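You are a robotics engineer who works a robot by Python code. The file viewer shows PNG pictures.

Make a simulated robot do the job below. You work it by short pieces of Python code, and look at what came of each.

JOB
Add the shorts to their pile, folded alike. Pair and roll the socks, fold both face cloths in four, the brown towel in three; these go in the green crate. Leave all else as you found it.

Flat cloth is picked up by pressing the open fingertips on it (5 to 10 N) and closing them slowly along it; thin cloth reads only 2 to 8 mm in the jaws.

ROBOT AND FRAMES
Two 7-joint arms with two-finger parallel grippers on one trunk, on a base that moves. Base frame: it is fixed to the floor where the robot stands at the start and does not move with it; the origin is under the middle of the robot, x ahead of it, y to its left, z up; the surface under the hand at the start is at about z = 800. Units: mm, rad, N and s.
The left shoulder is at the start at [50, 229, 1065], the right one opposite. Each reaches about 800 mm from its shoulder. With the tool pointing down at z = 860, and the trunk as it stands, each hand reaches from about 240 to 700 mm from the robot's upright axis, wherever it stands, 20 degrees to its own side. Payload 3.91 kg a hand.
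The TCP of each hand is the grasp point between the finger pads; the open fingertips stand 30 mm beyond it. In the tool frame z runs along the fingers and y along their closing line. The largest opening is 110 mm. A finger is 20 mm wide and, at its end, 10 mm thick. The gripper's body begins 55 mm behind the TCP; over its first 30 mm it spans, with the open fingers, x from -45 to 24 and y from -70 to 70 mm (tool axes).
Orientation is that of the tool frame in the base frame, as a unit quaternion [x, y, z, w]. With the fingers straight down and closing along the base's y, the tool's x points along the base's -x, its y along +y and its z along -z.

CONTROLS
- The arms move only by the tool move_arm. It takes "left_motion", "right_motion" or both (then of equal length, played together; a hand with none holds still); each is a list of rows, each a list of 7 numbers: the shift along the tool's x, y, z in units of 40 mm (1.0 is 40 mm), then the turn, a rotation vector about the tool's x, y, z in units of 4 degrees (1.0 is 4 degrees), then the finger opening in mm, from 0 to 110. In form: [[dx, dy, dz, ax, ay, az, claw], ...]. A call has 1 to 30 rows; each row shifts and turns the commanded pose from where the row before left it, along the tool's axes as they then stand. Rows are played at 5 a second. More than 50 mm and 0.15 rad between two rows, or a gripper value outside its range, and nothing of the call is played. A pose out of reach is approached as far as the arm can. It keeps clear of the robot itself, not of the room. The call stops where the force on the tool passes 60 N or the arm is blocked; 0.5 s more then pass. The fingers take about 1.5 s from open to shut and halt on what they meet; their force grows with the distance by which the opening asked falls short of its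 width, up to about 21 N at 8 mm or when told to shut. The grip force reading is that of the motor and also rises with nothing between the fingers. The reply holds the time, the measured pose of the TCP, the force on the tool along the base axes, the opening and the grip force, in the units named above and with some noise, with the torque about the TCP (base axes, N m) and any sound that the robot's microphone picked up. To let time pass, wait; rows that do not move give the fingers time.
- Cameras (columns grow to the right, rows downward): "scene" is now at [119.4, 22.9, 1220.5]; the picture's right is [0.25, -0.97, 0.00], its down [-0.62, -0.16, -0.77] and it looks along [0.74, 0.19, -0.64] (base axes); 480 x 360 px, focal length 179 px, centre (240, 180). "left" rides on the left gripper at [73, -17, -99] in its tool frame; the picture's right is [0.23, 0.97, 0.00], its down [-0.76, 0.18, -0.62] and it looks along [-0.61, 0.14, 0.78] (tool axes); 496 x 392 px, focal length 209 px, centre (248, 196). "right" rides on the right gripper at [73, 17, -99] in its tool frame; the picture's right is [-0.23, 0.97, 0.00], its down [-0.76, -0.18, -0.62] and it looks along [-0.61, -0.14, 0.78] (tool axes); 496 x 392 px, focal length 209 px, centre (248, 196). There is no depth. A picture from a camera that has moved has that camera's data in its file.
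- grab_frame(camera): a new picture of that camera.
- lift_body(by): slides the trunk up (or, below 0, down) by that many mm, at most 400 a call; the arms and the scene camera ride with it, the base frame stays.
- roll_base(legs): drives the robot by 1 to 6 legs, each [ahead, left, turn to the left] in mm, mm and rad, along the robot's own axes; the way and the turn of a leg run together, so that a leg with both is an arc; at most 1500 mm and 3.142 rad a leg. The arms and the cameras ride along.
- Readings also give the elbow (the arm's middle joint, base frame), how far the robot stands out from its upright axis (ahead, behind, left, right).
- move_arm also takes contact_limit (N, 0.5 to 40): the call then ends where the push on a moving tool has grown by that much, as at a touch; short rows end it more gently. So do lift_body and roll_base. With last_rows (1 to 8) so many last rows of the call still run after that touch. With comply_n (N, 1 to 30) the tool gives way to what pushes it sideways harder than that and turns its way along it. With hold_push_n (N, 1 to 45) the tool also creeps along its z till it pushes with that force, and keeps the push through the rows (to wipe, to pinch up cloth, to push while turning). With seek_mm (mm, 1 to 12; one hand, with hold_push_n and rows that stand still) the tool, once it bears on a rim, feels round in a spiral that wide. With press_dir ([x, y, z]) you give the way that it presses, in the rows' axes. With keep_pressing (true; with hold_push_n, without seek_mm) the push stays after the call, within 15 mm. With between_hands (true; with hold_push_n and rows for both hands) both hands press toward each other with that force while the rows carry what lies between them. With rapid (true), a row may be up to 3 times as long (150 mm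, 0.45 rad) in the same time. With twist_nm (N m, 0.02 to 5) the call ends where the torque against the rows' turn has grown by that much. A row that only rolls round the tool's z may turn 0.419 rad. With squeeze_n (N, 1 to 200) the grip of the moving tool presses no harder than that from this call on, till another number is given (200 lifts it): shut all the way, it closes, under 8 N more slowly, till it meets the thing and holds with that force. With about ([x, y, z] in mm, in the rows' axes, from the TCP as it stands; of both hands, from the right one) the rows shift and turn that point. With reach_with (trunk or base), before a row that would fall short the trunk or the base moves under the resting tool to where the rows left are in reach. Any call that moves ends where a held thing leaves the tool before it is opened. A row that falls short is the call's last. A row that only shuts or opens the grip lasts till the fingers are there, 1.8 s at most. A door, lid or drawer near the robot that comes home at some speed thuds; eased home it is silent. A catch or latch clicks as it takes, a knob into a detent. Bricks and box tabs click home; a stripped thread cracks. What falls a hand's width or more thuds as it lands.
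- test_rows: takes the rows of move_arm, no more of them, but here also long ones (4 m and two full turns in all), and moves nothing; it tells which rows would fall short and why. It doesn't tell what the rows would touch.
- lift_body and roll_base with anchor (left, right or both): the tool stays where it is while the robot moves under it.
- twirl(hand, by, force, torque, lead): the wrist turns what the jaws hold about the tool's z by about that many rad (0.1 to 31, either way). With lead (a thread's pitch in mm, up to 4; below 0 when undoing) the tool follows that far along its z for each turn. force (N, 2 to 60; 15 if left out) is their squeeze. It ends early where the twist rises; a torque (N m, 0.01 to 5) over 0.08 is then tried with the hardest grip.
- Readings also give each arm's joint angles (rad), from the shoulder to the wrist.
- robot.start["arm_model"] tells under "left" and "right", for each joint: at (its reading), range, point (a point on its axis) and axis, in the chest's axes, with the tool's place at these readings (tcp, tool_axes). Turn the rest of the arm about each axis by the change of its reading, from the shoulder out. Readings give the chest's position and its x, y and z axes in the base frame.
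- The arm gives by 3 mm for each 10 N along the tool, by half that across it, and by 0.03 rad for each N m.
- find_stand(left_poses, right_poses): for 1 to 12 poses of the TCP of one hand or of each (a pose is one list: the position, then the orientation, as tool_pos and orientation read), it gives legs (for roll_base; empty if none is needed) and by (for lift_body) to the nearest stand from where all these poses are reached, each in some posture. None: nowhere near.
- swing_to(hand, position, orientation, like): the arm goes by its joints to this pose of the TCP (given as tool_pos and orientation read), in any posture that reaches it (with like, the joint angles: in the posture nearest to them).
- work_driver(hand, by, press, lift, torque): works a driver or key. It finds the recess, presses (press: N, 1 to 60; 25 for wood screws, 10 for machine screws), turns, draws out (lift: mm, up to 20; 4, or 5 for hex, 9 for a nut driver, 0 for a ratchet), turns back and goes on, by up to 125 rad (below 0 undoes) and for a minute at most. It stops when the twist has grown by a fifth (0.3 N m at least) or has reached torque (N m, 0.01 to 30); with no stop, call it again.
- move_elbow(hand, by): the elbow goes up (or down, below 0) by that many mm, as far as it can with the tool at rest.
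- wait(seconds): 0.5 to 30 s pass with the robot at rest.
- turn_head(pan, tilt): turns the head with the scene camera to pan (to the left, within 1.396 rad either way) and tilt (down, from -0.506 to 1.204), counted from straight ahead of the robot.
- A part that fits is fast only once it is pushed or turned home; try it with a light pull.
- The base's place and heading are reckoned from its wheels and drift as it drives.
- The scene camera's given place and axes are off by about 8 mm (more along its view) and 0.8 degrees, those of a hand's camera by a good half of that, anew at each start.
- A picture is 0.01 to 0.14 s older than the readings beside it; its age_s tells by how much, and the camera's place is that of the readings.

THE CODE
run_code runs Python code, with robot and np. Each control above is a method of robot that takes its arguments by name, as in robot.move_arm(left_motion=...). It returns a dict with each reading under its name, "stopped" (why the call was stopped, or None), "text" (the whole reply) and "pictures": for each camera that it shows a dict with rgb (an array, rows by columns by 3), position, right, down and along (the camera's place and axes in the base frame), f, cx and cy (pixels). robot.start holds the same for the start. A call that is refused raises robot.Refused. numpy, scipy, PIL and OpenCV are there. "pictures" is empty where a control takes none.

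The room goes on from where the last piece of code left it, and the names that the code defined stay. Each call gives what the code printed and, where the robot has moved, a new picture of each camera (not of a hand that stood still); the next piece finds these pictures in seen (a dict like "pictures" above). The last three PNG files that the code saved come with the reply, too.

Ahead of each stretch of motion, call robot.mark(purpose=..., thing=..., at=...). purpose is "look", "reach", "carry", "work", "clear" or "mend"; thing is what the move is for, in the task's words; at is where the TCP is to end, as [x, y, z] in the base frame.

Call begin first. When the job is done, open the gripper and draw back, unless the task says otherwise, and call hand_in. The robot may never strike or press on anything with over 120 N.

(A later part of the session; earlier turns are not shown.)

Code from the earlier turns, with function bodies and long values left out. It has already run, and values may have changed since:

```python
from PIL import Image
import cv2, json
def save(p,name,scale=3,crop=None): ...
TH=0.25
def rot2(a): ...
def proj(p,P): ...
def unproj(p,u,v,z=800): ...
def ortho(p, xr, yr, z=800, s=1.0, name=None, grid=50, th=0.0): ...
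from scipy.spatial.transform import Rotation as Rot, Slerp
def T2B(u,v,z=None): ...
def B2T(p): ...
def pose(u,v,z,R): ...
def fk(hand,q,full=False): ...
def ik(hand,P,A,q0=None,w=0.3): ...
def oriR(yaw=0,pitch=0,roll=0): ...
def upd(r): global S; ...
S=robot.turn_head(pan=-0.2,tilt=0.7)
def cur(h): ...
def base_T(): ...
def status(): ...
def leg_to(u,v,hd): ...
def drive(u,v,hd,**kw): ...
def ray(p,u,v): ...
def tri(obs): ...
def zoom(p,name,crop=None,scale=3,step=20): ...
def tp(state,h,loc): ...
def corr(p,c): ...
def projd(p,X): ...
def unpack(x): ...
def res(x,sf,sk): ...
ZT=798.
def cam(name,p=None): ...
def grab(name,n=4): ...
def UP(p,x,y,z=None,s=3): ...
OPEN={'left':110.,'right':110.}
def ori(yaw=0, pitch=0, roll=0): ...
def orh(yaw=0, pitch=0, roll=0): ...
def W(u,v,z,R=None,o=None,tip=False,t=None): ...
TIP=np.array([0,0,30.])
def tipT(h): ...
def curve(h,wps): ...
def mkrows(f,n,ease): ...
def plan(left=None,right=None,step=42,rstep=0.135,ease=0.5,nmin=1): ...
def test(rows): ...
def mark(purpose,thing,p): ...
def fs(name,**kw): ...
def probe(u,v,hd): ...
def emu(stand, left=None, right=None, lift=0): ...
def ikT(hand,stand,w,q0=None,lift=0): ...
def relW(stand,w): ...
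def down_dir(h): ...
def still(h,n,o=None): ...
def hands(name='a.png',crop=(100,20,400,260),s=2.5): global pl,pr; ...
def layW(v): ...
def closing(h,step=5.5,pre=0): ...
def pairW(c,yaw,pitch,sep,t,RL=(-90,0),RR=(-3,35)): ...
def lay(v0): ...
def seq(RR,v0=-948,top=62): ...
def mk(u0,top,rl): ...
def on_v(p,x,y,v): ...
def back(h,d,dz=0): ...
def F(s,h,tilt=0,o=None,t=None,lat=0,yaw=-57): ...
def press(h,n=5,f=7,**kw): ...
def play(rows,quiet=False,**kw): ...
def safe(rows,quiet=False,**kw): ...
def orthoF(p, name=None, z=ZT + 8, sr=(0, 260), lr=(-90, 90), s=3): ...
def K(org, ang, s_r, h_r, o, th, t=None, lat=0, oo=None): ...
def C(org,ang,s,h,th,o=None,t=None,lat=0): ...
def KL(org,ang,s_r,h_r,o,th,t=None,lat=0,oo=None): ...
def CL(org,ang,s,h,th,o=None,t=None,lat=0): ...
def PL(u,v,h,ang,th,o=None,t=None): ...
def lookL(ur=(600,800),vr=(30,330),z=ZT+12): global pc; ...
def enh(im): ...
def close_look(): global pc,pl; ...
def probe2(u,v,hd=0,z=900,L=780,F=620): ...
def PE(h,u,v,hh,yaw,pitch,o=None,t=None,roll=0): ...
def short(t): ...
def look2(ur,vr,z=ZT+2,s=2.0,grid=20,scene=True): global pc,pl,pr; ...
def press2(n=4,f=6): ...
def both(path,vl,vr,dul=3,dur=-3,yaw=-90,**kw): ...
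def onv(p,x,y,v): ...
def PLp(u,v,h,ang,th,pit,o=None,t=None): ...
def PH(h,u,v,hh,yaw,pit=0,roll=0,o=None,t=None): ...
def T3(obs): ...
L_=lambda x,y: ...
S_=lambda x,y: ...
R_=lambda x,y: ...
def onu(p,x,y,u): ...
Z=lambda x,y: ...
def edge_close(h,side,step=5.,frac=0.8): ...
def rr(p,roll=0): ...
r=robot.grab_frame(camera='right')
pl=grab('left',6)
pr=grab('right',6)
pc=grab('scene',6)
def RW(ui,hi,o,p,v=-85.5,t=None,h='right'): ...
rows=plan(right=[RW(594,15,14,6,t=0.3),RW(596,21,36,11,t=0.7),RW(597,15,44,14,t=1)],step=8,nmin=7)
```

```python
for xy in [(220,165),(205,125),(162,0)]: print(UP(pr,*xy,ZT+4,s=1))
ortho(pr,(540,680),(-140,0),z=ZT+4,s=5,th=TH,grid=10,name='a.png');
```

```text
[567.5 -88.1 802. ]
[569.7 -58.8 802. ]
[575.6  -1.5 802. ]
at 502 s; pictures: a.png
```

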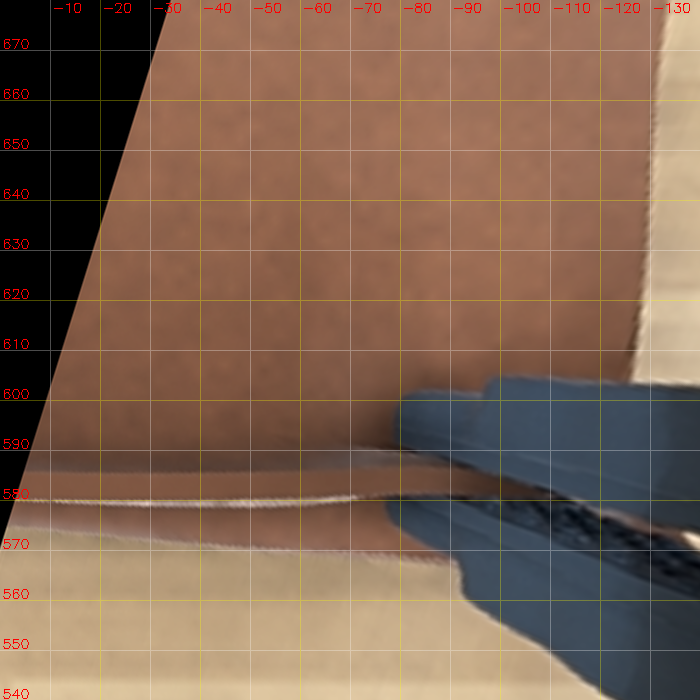

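```python
mark('mend','brown towel',(574,-85,ZT+33))
safe(plan(right=[RW(595,15,14,6,t=0.25),RW(600,23,38,11,t=0.65),RW(602,15,42,14,t=1)],step=8,nmin=7))
press('right',4,7)
pr=grab('right'); zoom(pr,'a.png',(150,40,330,250),5)
```

```text
t 503.9 stopped None base [225.2 100.6  -0.7] chest z 1187.9
  left [612.5 138.6 836.6] yaw,pitch,roll [-94.1   4.4  -0.2] open 9.9 grip 18.9 F [-0.8  0.   6.5] q [ 1.31  0.39 -1.81  1.82  1.17 -1.31 -0.12]
  right [574.  -85.9 834.5] yaw,pitch,roll [-94.2  13.8   0. ] open 42.7 grip 0.1 F [-0.1  1.1  1.7] q [ 0.31  0.74 -0.79  2.21 -2.59  1.66 -0.53]
pressed right [581.1 -85.9 805.1] [-1.8, 0.0, 6.9]
at 505 s; pictures: scene, right, a.png
```

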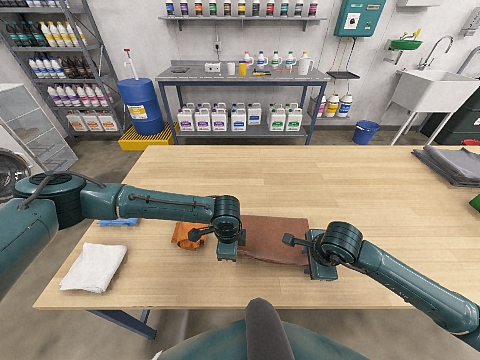

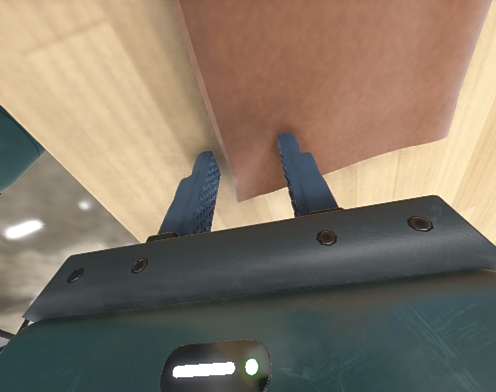

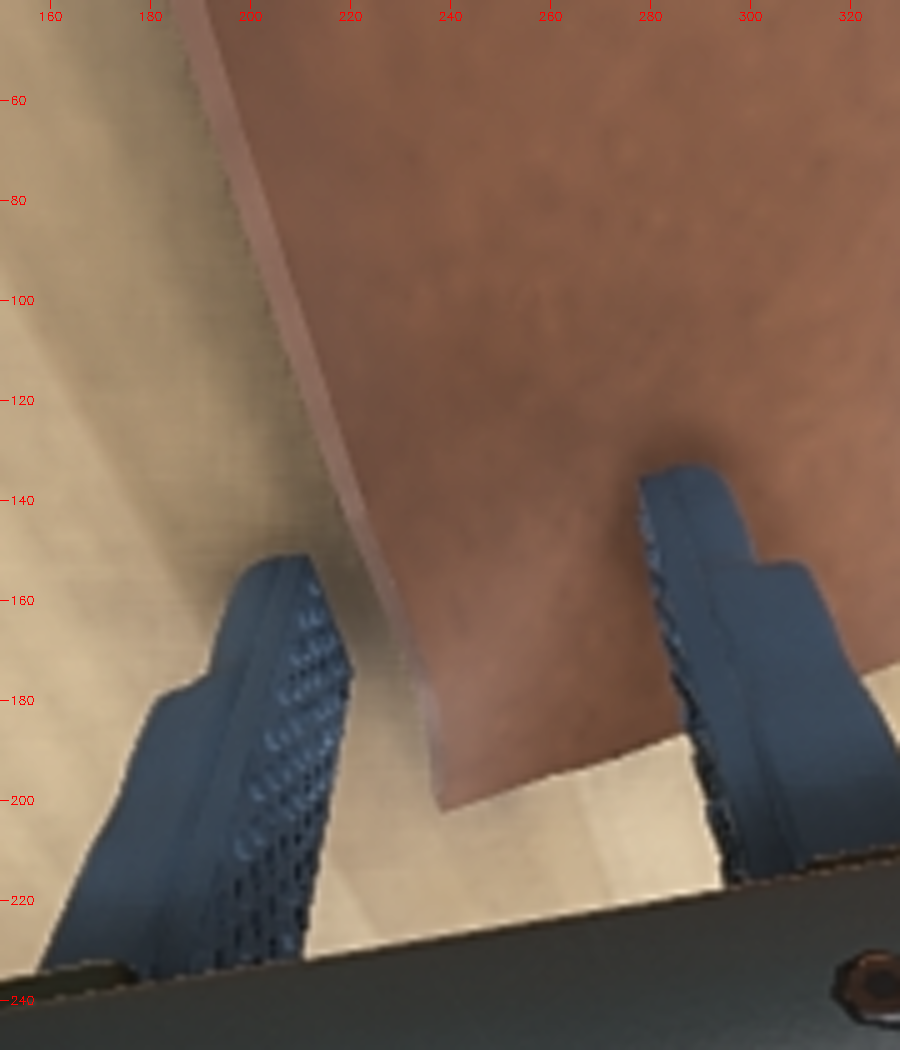

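```python
def scoop_rows(seq,side=+1,frac=0.85):
    # seq: [(opening,tilt deg)], first = present; the inner finger (tool side*y) stays put, the outer one stays on the table. rows in tool axes
    def st(o,p):
        p=np.radians(p); c=np.array([-frac*o/2*np.cos(p), o/2*np.sin(p)+7*np.sin(p)]); y=np.array([np.cos(p),np.sin(p)]); z=np.array([np.sin(p),-np.cos(p)])
        return c-30*z,y,z
    rows=[]
    for (o0,p0),(o1,p1) in zip(seq[:-1],seq[1:]):
        a,y,z=st(o0,p0); b,_,_=st(o1,p1); d=b-a
        rows.append([0,side*float(d@y)/40,float(d@z)/40,-side*(p1-p0)/4,0,0,float(o1)])
    return rows+[[0,0,0,0,0,0,0.]]*2
rows=scoop_rows([(42,14),(37,14),(32,14),(27,15),(22,16.5),(17,18),(13,19.5)])
# check the sense of the turn
p,R=cur('right')
for r_ in rows:
    p=p+R.apply(np.array(r_[:3])*40); R=R*Rot.from_rotvec(np.radians(np.array(r_[3:6])*4))
print(np.round(rows,3)); print(B2T(p+R.apply(TIP)), Rot.from_euler('z',-TH).apply(R.apply([0,0,1])))
```

```text
[[ 0.00e+00  4.60e-02  2.70e-02  0.00e+00  0.00e+00  0.00e+00  3.70e+01]
 [ 0.00e+00  4.60e-02  2.70e-02  0.00e+00  0.00e+00  0.00e+00  3.20e+01]
 [ 0.00e+00  3.70e-02  1.90e-02 -2.50e-01  0.00e+00  0.00e+00  2.70e+01]
 [ 0.00e+00  3.00e-02  1.90e-02 -3.75e-01  0.00e+00  0.00e+00  2.20e+01]
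 [ 0.00e+00  2.80e-02  2.30e-02 -3.75e-01  0.00e+00  0.00e+00  1.70e+01]
 [ 0.00e+00  1.80e-02  2.00e-02 -3.75e-01  0.00e+00  0.00e+00  1.30e+01]
 [ 0.00e+00  0.00e+00  0.00e+00  0.00e+00  0.00e+00  0.00e+00  0.00e+00]
 [ 0.00e+00  0.00e+00  0.00e+00  0.00e+00  0.00e+00  0.00e+00  0.00e+00]]
[593.20322023 -86.69675147 802.7744153 ] [ 0.32659235 -0.00657035 -0.94514246]
at 505 s; pictures: none, as the robot has not moved
```

```python
play({'right':rows},hold_push_n=7)
hands('a.png',crop=(130,40,380,260),s=3)
pc=grab('scene',6); zoom(pc,'c.png',(200,190,350,290),7)
```

```text
t 506.9 stopped None base [225.2 100.6  -0.7] chest z 1187.8
  left [612.5 138.6 836.6] yaw,pitch,roll [-94.1   4.4  -0.4] open 9.9 grip 18.2 F [-1.  -0.5  6.5] q [ 1.31  0.39 -1.8   1.82  1.16 -1.31 -0.12]
  right [584.3 -85.5 833.8] yaw,pitch,roll [-94.   20.2  -0.2] open 8.8 grip 20.7 F [0.4 1.7 8.7] q [ 0.29  0.75 -0.82  2.23 -2.71  1.59 -0.51]
at 507 s; pictures: scene, right, a.png, c.png
```

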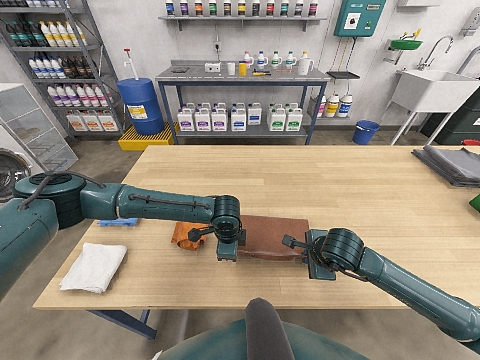

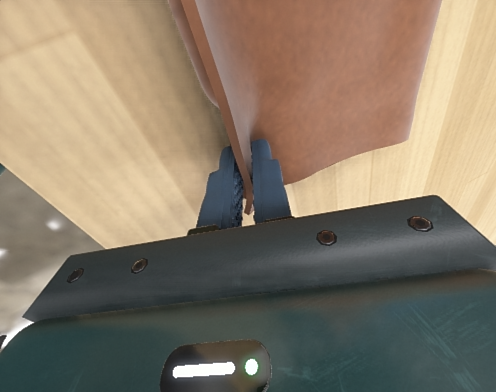

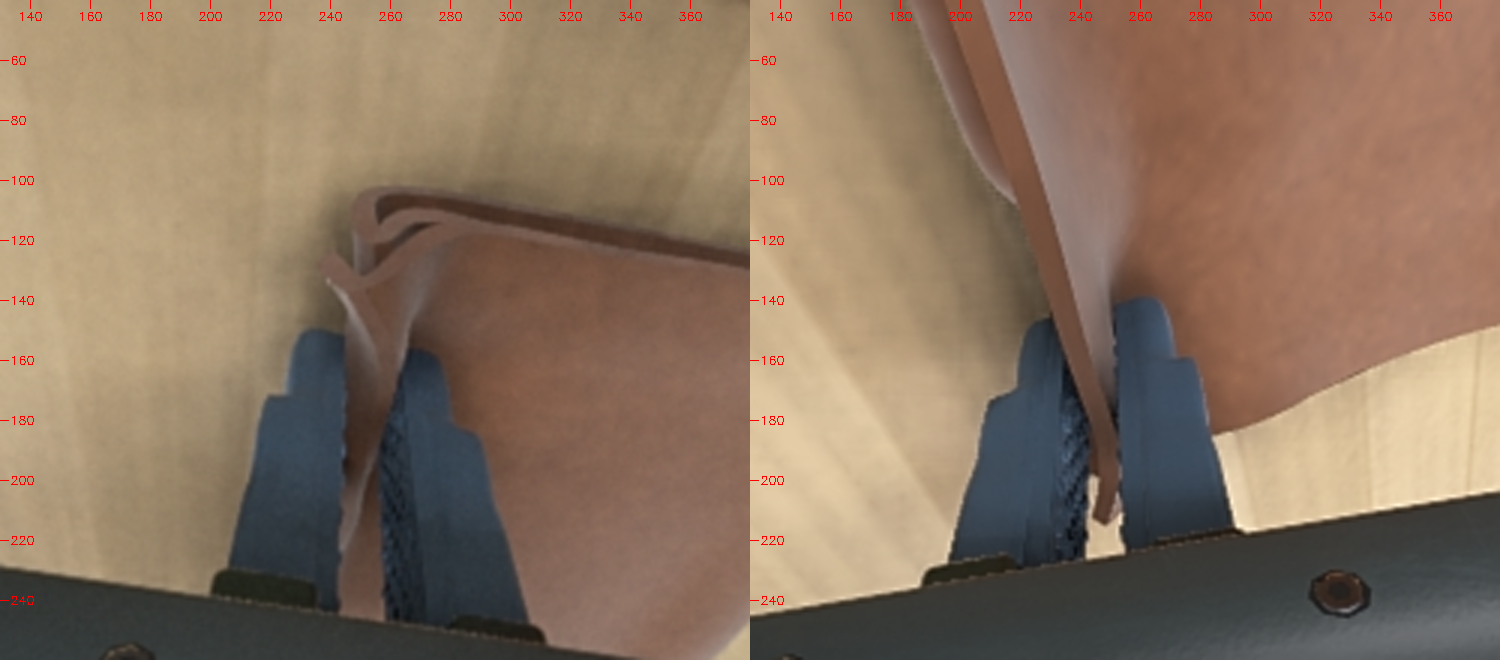

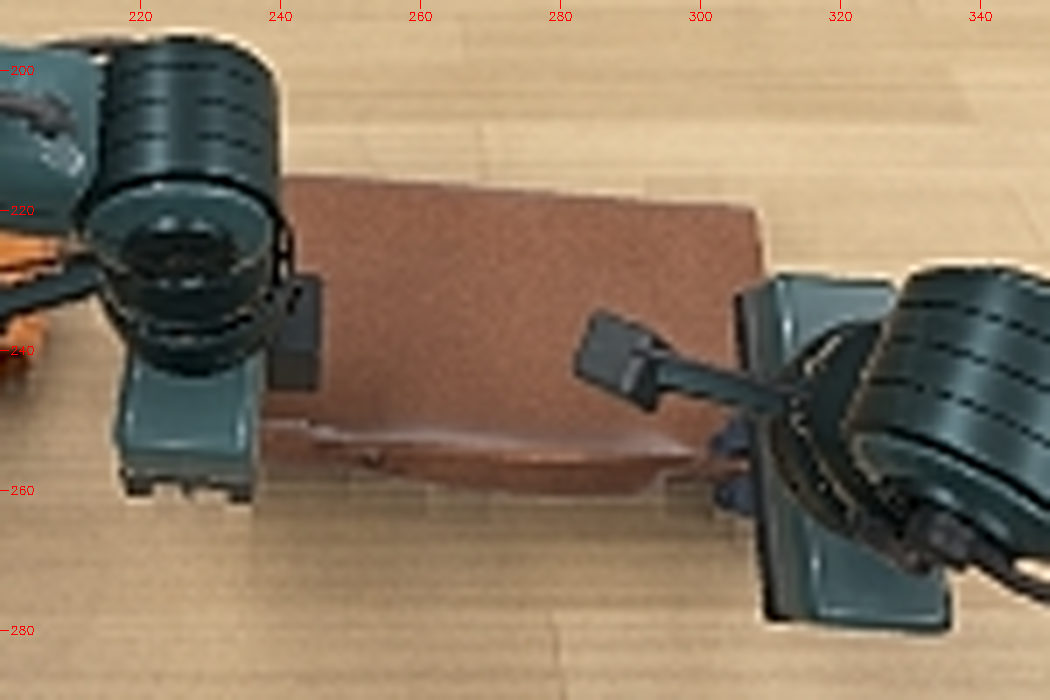

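```python
mark('carry','brown towel',(625,138,ZT+100))
L=[PE('left',617,138.5,30,-94,4,t=0.45),PE('left',628,138.5,70,-94,4,t=1)]
Rr=[PE('right',597,-85.5,30,-94,13,t=0.45),PE('right',608,-85.5,70,-94,4,t=1)]
safe(plan(left=L,right=Rr,step=14))
hands('a.png',crop=(130,40,380,260),s=3)
pc=grab('scene',6); zoom(pc,'c.png',(200,190,350,290),7)
```

```text
t 508.9 stopped None base [225.2 100.6  -0.7] chest z 1188.0
  left [626.3 138.9 898.5] yaw,pitch,roll [-94.1   3.9   0.1] open 8.6 grip 15.3 F [ 0.1  0.1 -0.2] q [ 1.42  0.41 -1.72  1.85  1.3  -1.41 -0.15]
  right [606.5 -86.2 893.1] yaw,pitch,roll [-93.9   3.2   0.1] open 6.6 grip 16.6 F [ 0.4  0.6 -0.3] q [ 0.67  0.73 -0.87  2.09 -2.18  1.83 -0.48]
at 509 s; pictures: scene, right, left, a.png, c.png
```

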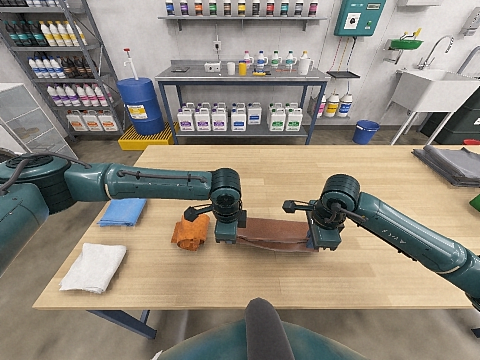

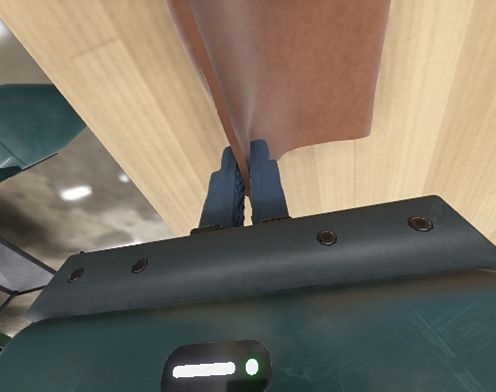

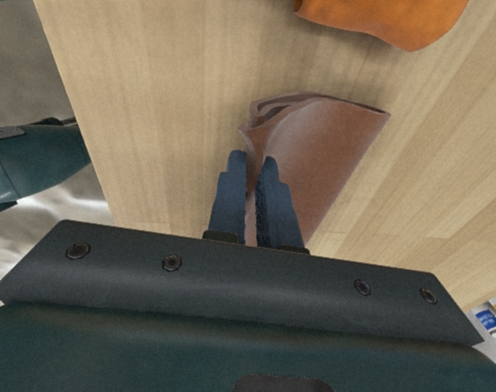

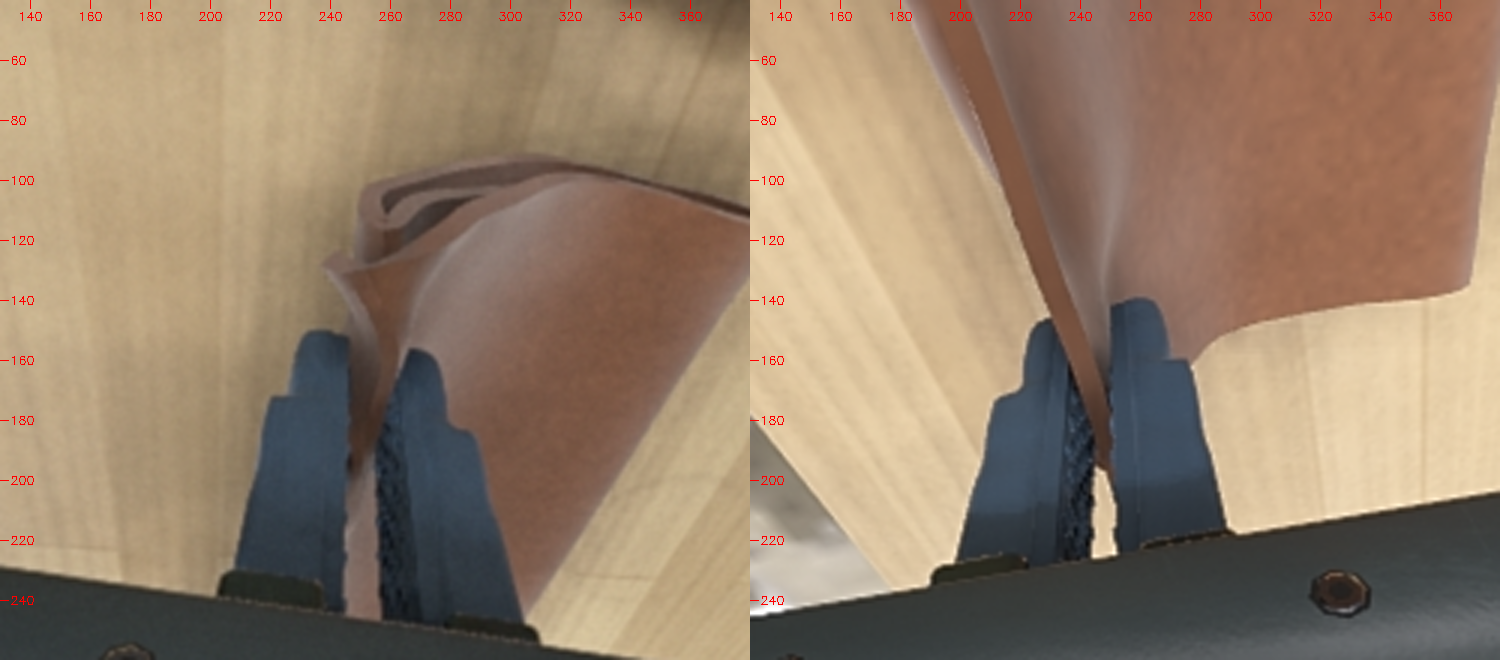

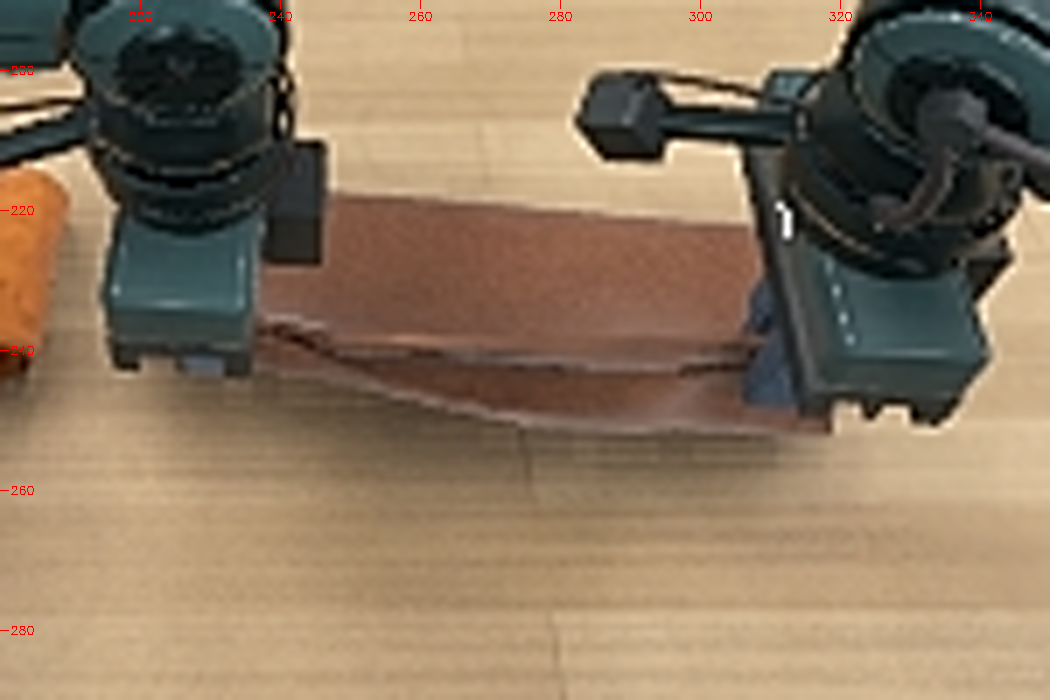

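```python
def PJ(p,u,v,h):
    uv,z=proj(p,T2B(u,v,ZT+h)[None]); return uv[0].round(1)
print('tips',tipT('right'),PJ(pc,*tipT('right')[:2],tipT('right')[2]-ZT),PJ(pc,*tipT('left')[:2],tipT('left')[2]-ZT))
for xy in [(318.5,252),(300,252),(275,251),(255,247),(240,243)]:
    print(xy,[UP(pc,*xy,ZT+h,s=1)[:2] for h in (10,30,45,60,75)])
for xy in [(183,40),(213,100),(170,5)]:
    print(xy,[UP(pr,*xy,ZT+h,s=1)[:2] for h in (10,30,45,60,75)])
pc=grab('scene',12)
zoom(enh(pc) if False else pc,'c.png',(270,220,335,265),16)
zoom(pr,'b.png',(150,0,310,230),5)
```

```text
tips [608.19998382 -86.20566237 863.14709016] [308.7 244.2] [229.7 236.6]
(318.5, 252) [array([ 612.1, -131.7]), array([ 602.4, -122.6]), array([ 595.1, -115.8]), array([ 587.8, -108.9]), array([ 580.5, -102.1])]
(300, 252) [array([612.1, -74.9]), array([602.4, -68. ]), array([595.1, -62.7]), array([587.8, -57.5]), array([580.5, -52.3])]
(275, 251) [array([615.2,   1.2]), array([605.3,   5.3]), array([598. ,   8.4]), array([590.6,  11.5]), array([583.2,  14.6])]
(255, 247) [array([628.1,  61.9]), array([617.7,  63.8]), array([610. ,  65.1]), array([602.3,  66.5]), array([594.5,  67.9])]
(240, 243) [array([641.4, 108.8]), array([630.6, 108.9]), array([622.5, 109. ]), array([614.4, 109. ]), array([606.3, 109. ])]
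(183, 40) [array([586.4, -16.5]), array([590. , -16.9]), array([592.7, -17.2]), array([595.5, -17.5]), array([598.2, -17.8])]
(213, 100) [array([590.3, -58.3]), array([593.5, -54.1]), array([595.9, -51. ]), array([598.3, -47.8]), array([600.7, -44.7])]
(170, 5) [array([587.2,   1.8]), array([590.8,  -0.6]), array([593.4,  -2.5]), array([596.1,  -4.3]), array([598.8,  -6.1])]
at 509 s; pictures: c.png, b.png
```

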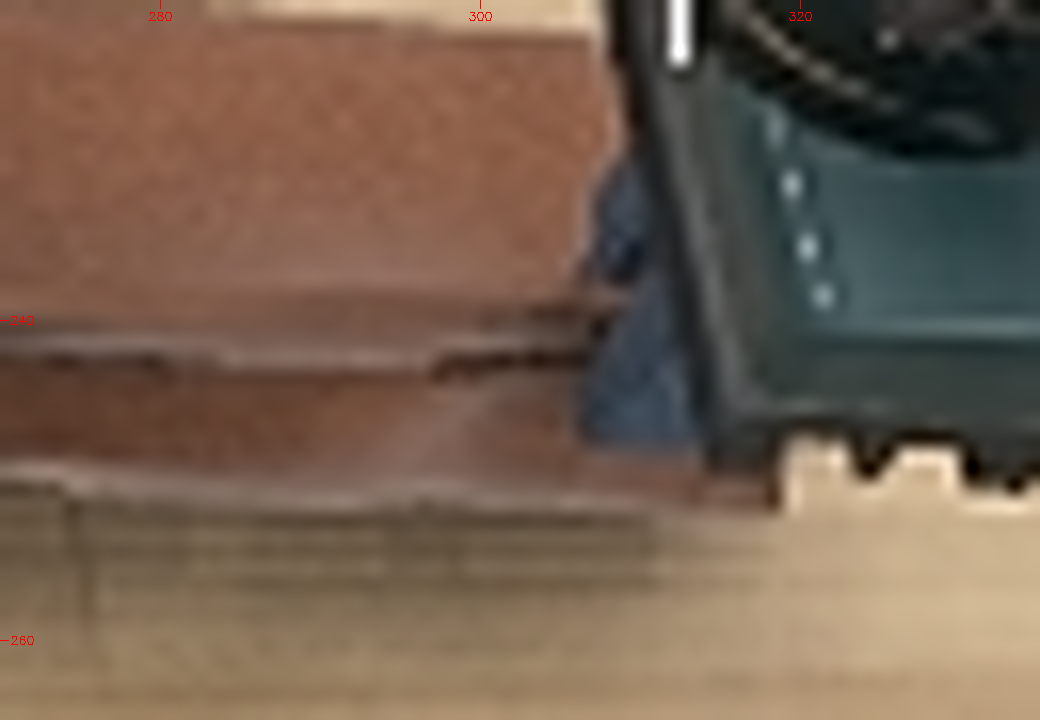

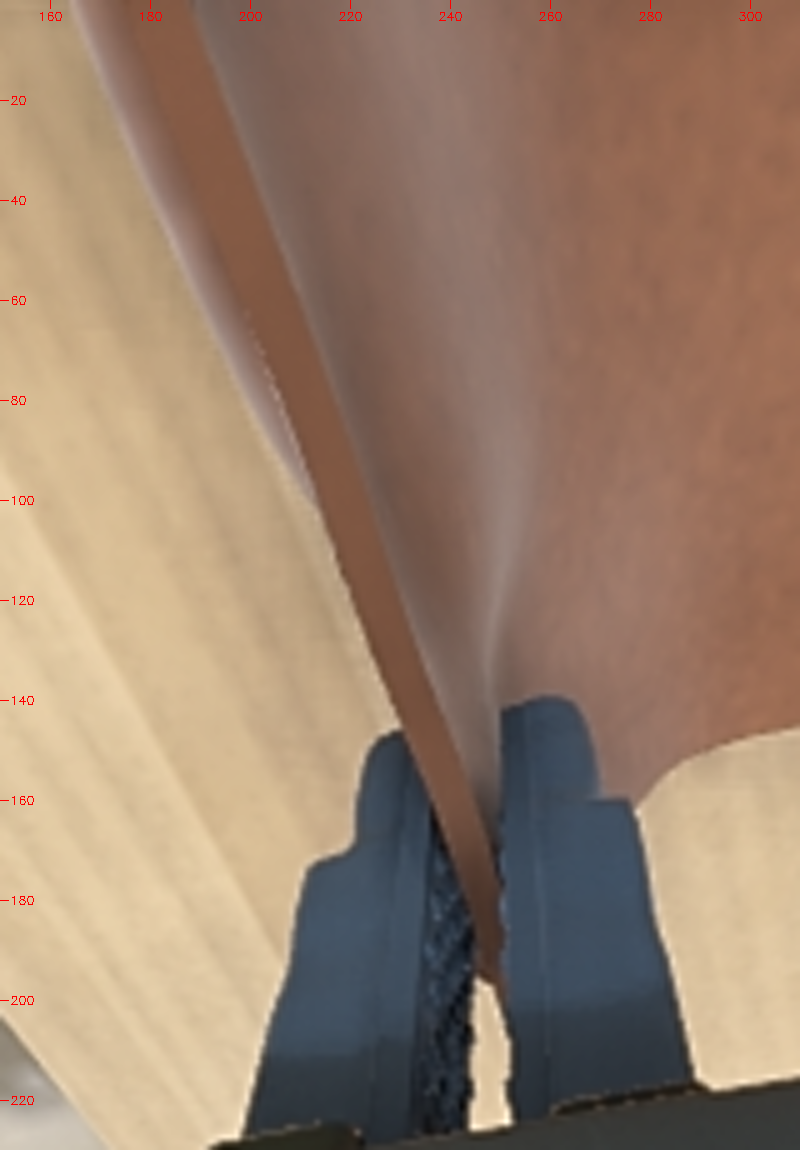

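```python
L=[PE('left',668,138.5,130,-93,3,t=0.5),PE('left',705,138.5,185,-92,2,t=1)]
Rr=[PE('right',650,-85.5,130,-93,3,t=0.5),PE('right',691,-85.5,185,-92,2,t=1)]
safe(plan(left=L,right=Rr,step=22))
hands('a.png',crop=(130,20,380,260),s=3)
pc=grab('scene',6); zoom(pc,'c.png',(190,140,360,280),6)
```

```text
t 511.2 stopped None base [225.2 100.6  -0.7] chest z 1188.0
  left [ 704.2  137.5 1016.2] yaw,pitch,roll [-92.    2.1  -0.1] open 8.4 grip 14.8 F [ 0.1  0.4 -0.3] q [ 1.6   0.35 -1.56  1.56  1.57 -1.58 -0.38]
  right [ 690.2  -85.2 1012.2] yaw,pitch,roll [-92.2   2.1  -0.1] open 6.6 grip 16.9 F [ 0.3  0.1 -0.5] q [ 1.32  0.72 -1.2   1.8  -1.74  1.79 -0.52]
at 512 s; pictures: scene, right, left, a.png, c.png
```

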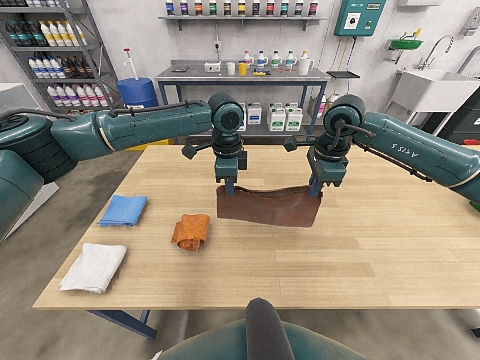

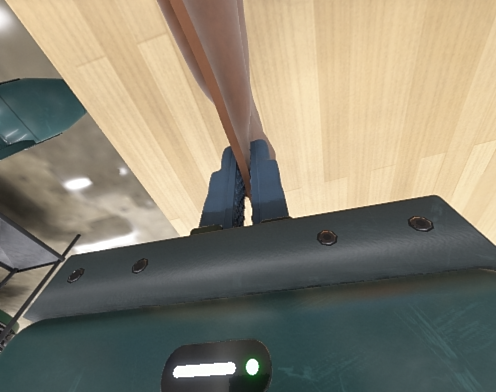

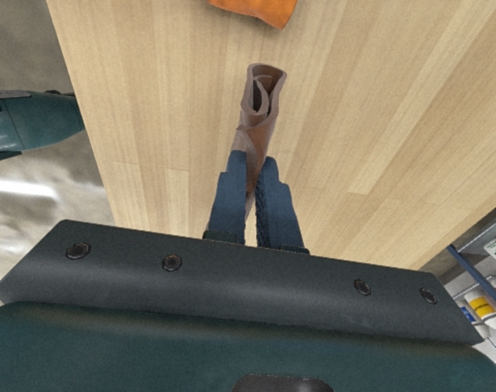

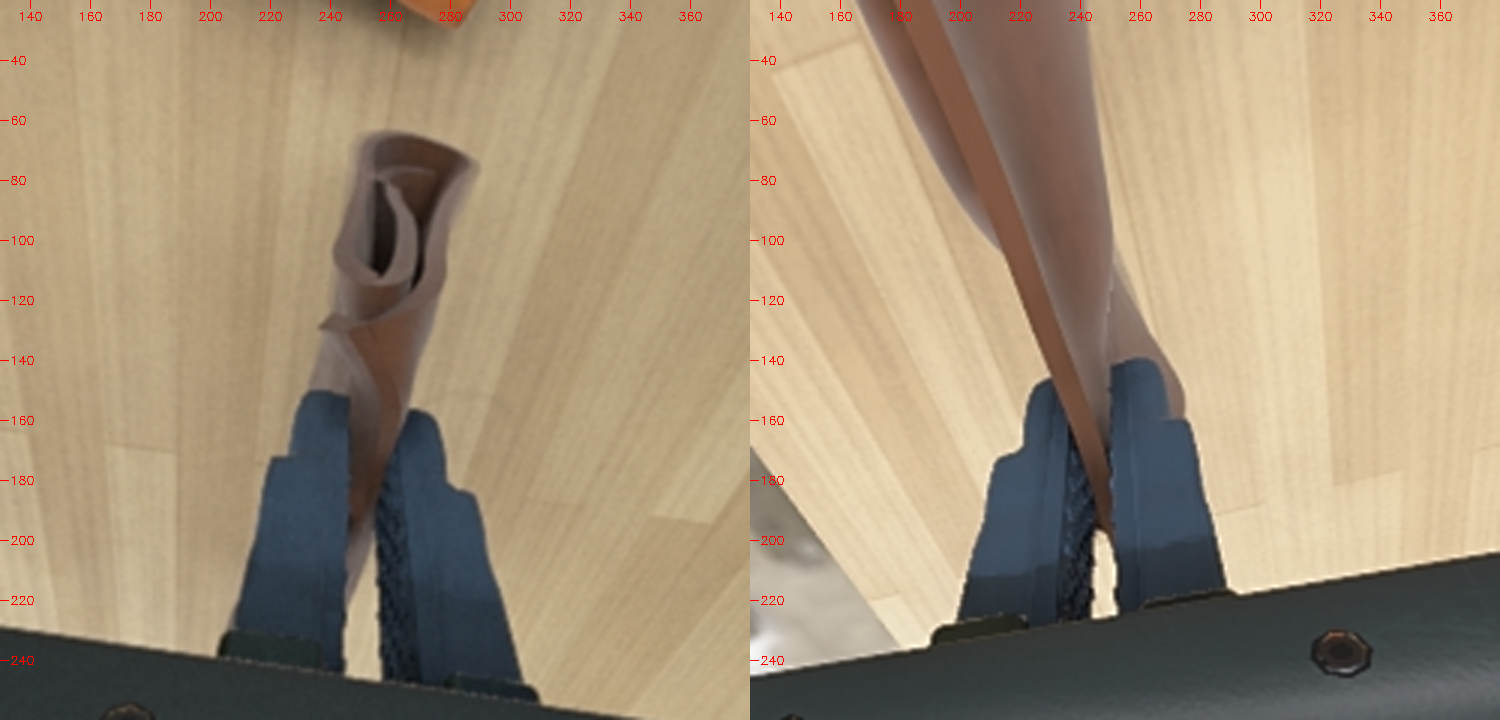

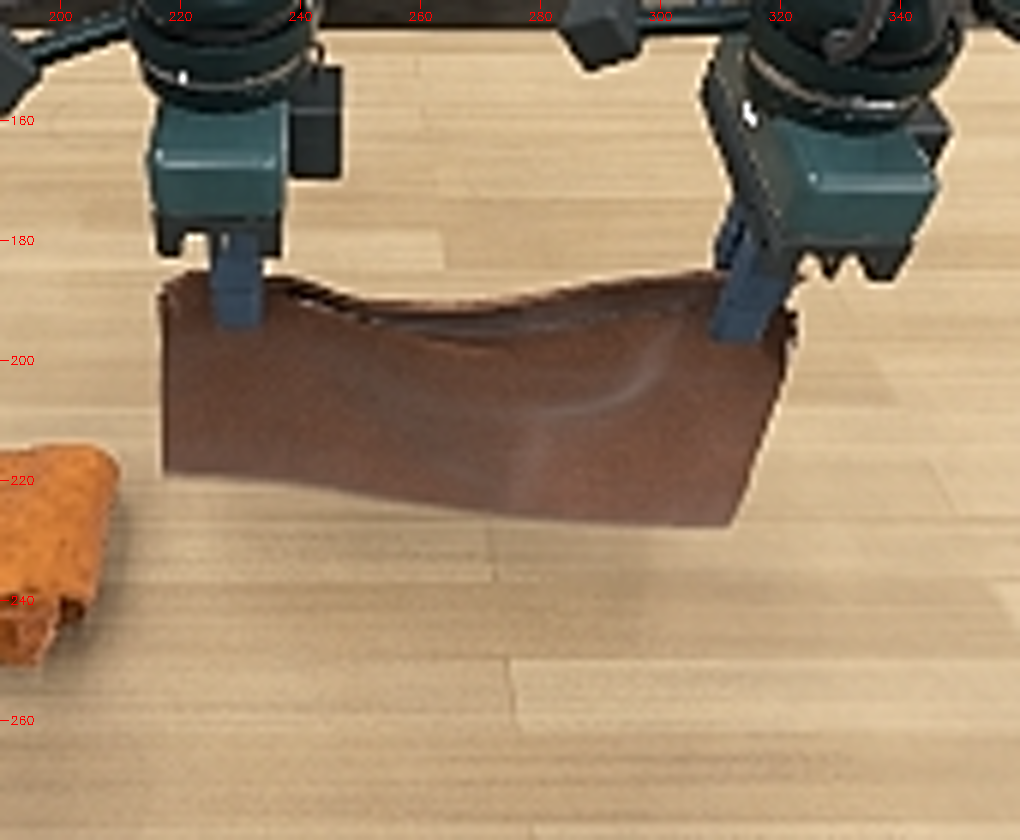

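```python
for xy in [(217,218.5),(265,224.5),(311,227)]: print([UP(pc,*xy,ZT+h,s=1)[:2] for h in (20,35,50)])
mark('carry','brown towel',(722,-895,ZT+315))
safe(plan(left=[PE('left',722,138,285,-90,2)],right=[PE('right',715,-87,285,-90,2)],step=25))
upd(robot.turn_head(pan=-0.9,tilt=0.75))
pc=grab('scene',4)
Image.fromarray(cv2.resize(pc['rgb'],None,fx=2.5,fy=2.5,interpolation=cv2.INTER_CUBIC)).save('a.png')
print(B2T(S['right_elbow']),S['stands out'] if 'stands out' in S else [ (k,S[k]) for k in S if 'stand' in k])
```

```text
[array([728. , 189.4]), array([717.2, 187.1]), array([706.5, 184.8])]
[array([703.7,  23.8]), array([693.6,  26.3]), array([683.6,  28.8])]
[array([ 694.1, -130.1]), array([ 684.3, -123.2]), array([ 674.5, -116.3])]
t 513.6 stopped None base [225.1 100.6  -0.7] chest z 1188.8
  left [ 720.8  138.  1115.8] yaw,pitch,roll [-89.9   1.8   0.4] open 8.4 grip 14.6 F [0.3 0.1 0. ] q [ 1.76  0.29 -1.47  1.4   1.7  -1.75 -0.43]
  right [ 714.   -86.9 1112.9] yaw,pitch,roll [-89.9   1.8  -0.2] open 6.6 grip 16.4 F [ 0.   0.1 -0.4] q [ 1.7   0.68 -1.4   1.61 -1.48  1.8  -0.63]
[ 523.36352413 -311.25848038 1226.        ] [550.0, 300.0, 360.0, 480.0]
at 515 s; pictures: scene, right, left, a.png
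```

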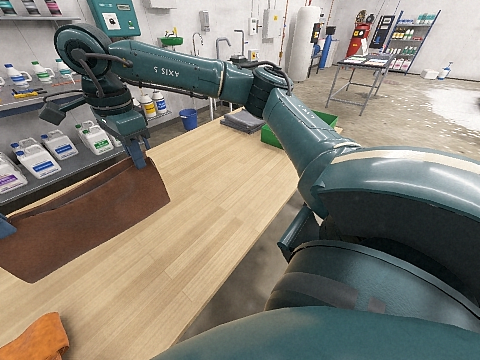

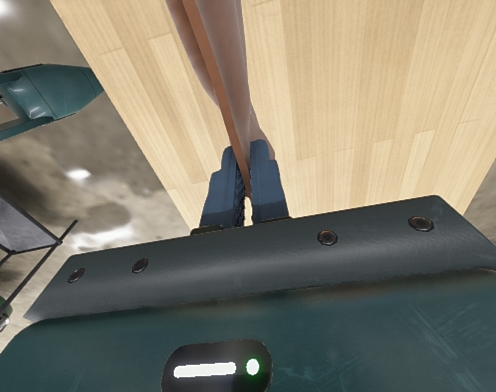

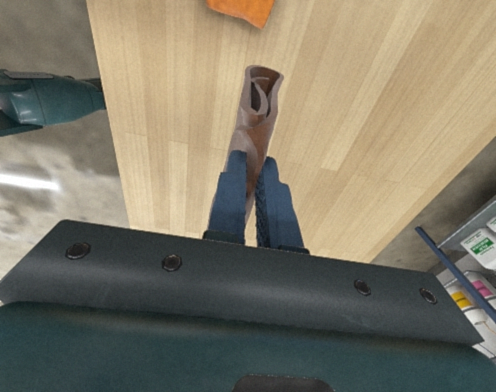

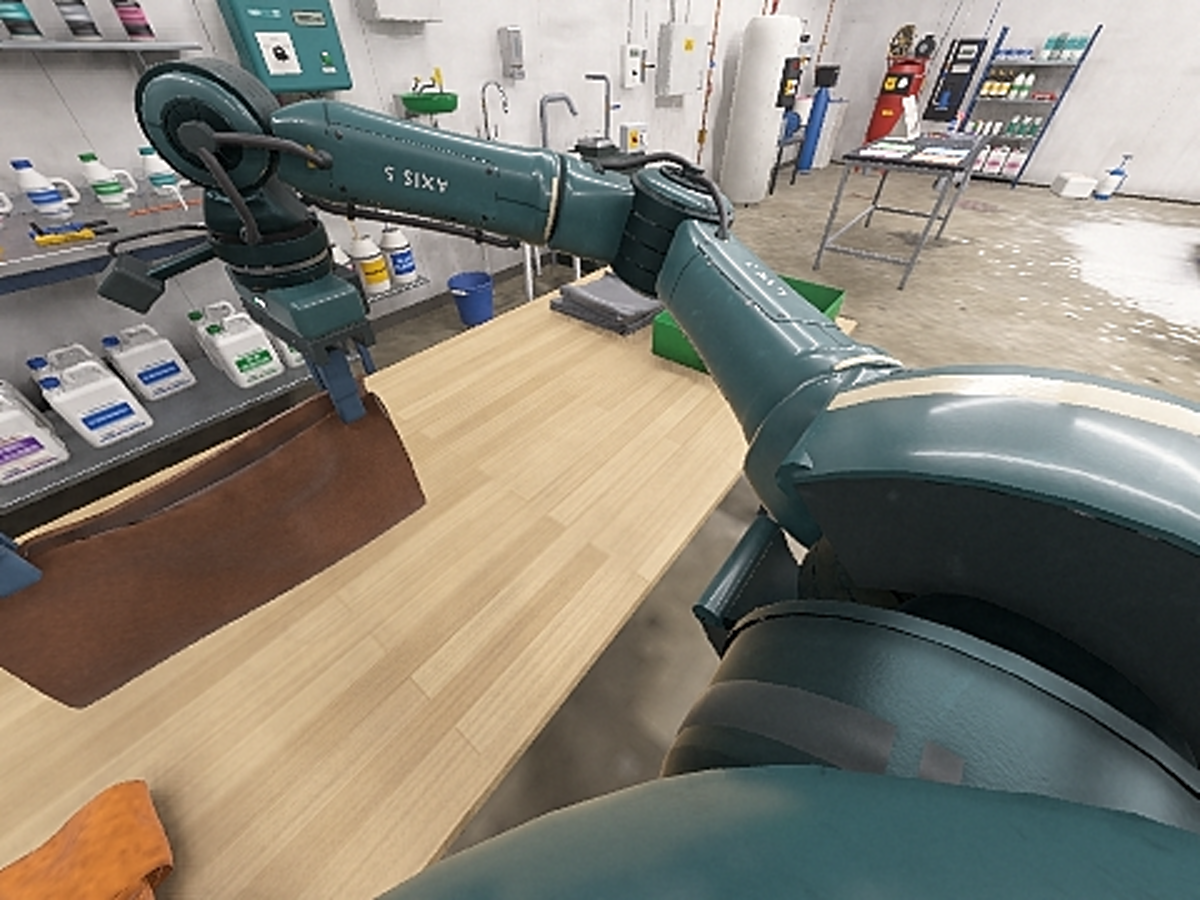

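```python
mark('carry','brown towel',(732,-895,ZT+315))
r=drive(235,-932,0)
upd(robot.turn_head(pan=-0.05,tilt=0.8))
pc=grab('scene',6)
Image.fromarray(cv2.resize(pc['rgb'],None,fx=2.5,fy=2.5,interpolation=cv2.INTER_CUBIC)).save('a.png')
look2((460,920),(-1300,-720),z=892,s=1.2,grid=50)
```

```text
t 524.3 stopped None base [ 2.302e+02 -9.249e+02 -6.000e-01] chest z 1188.7
  left [ 728.  -888.8 1115.8] yaw,pitch,roll [-90.3   1.7   0.3] open 8.4 grip 14.3 F [ 0.2  0.  -0.3] q [ 1.76  0.29 -1.47  1.4   1.7  -1.75 -0.43]
  right [  719.5 -1113.7  1112.9] yaw,pitch,roll [-90.3   1.9  -0.2] open 6.6 grip 17.2 F [ 0.4  0.4 -0.2] q [ 1.7   0.68 -1.4   1.62 -1.48  1.8  -0.63]
at 526 s; pictures: scene, right, left, a.png
```

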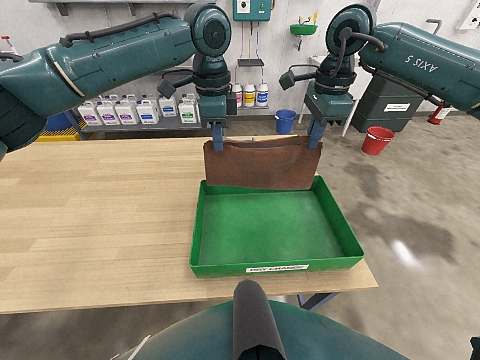

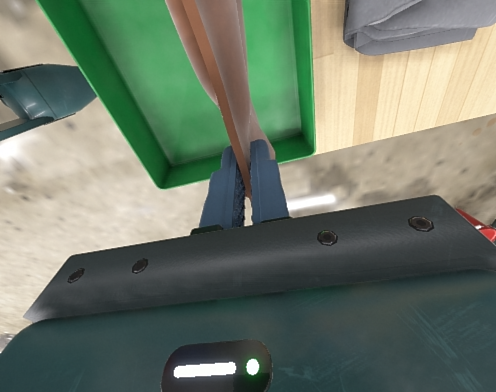

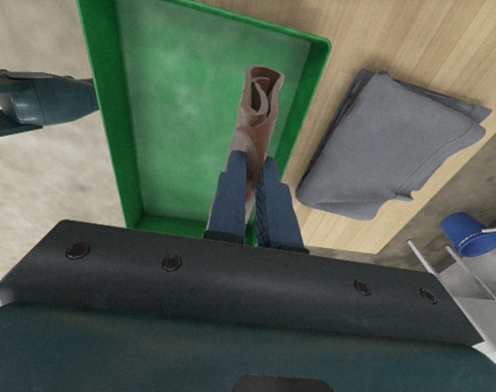

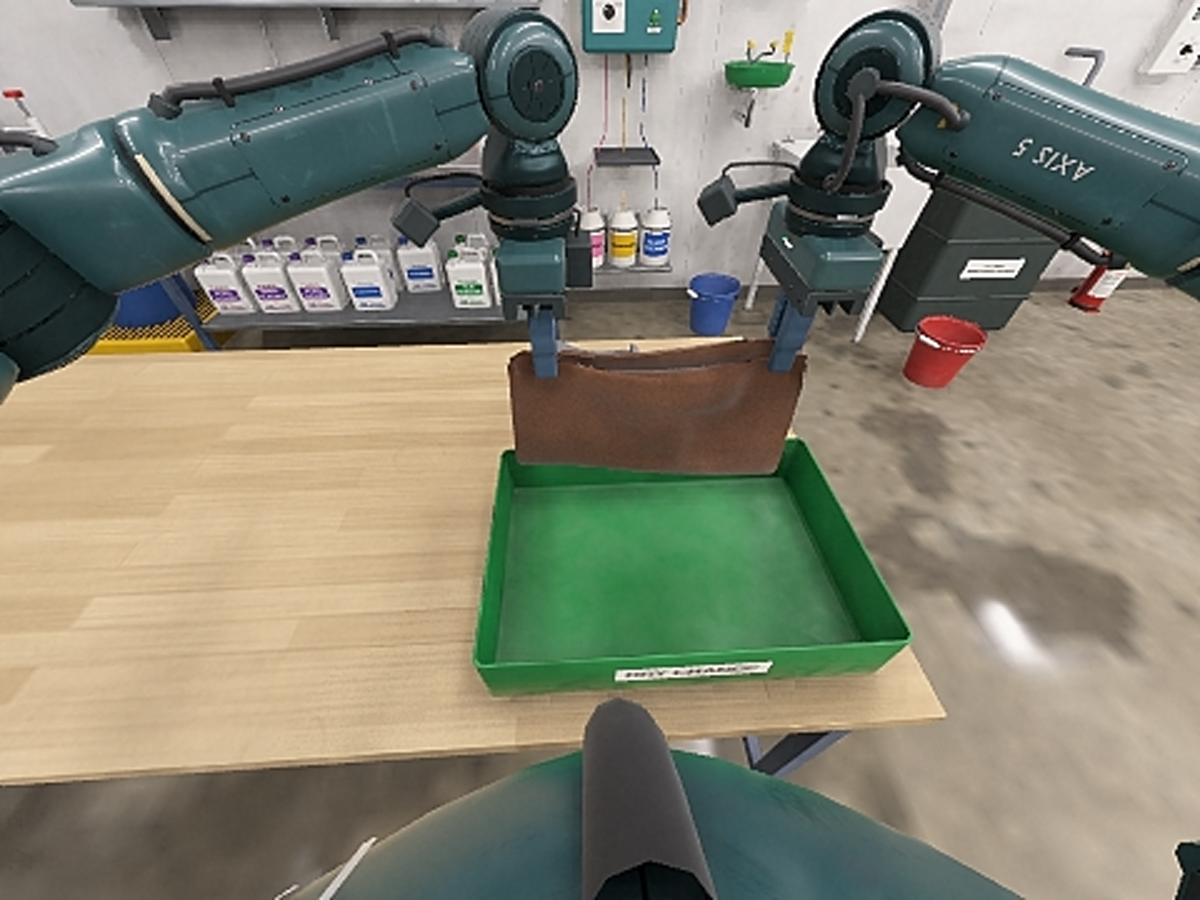

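```python
zoom(pc,'a.png',(180,160,380,290),7)
zoom(pl,'b.png',(60,0,360,250),4)
zoom(pr,'c.png',(30,0,340,210),4)
```

```text
at 526 s; pictures: a.png, b.png, c.png
```

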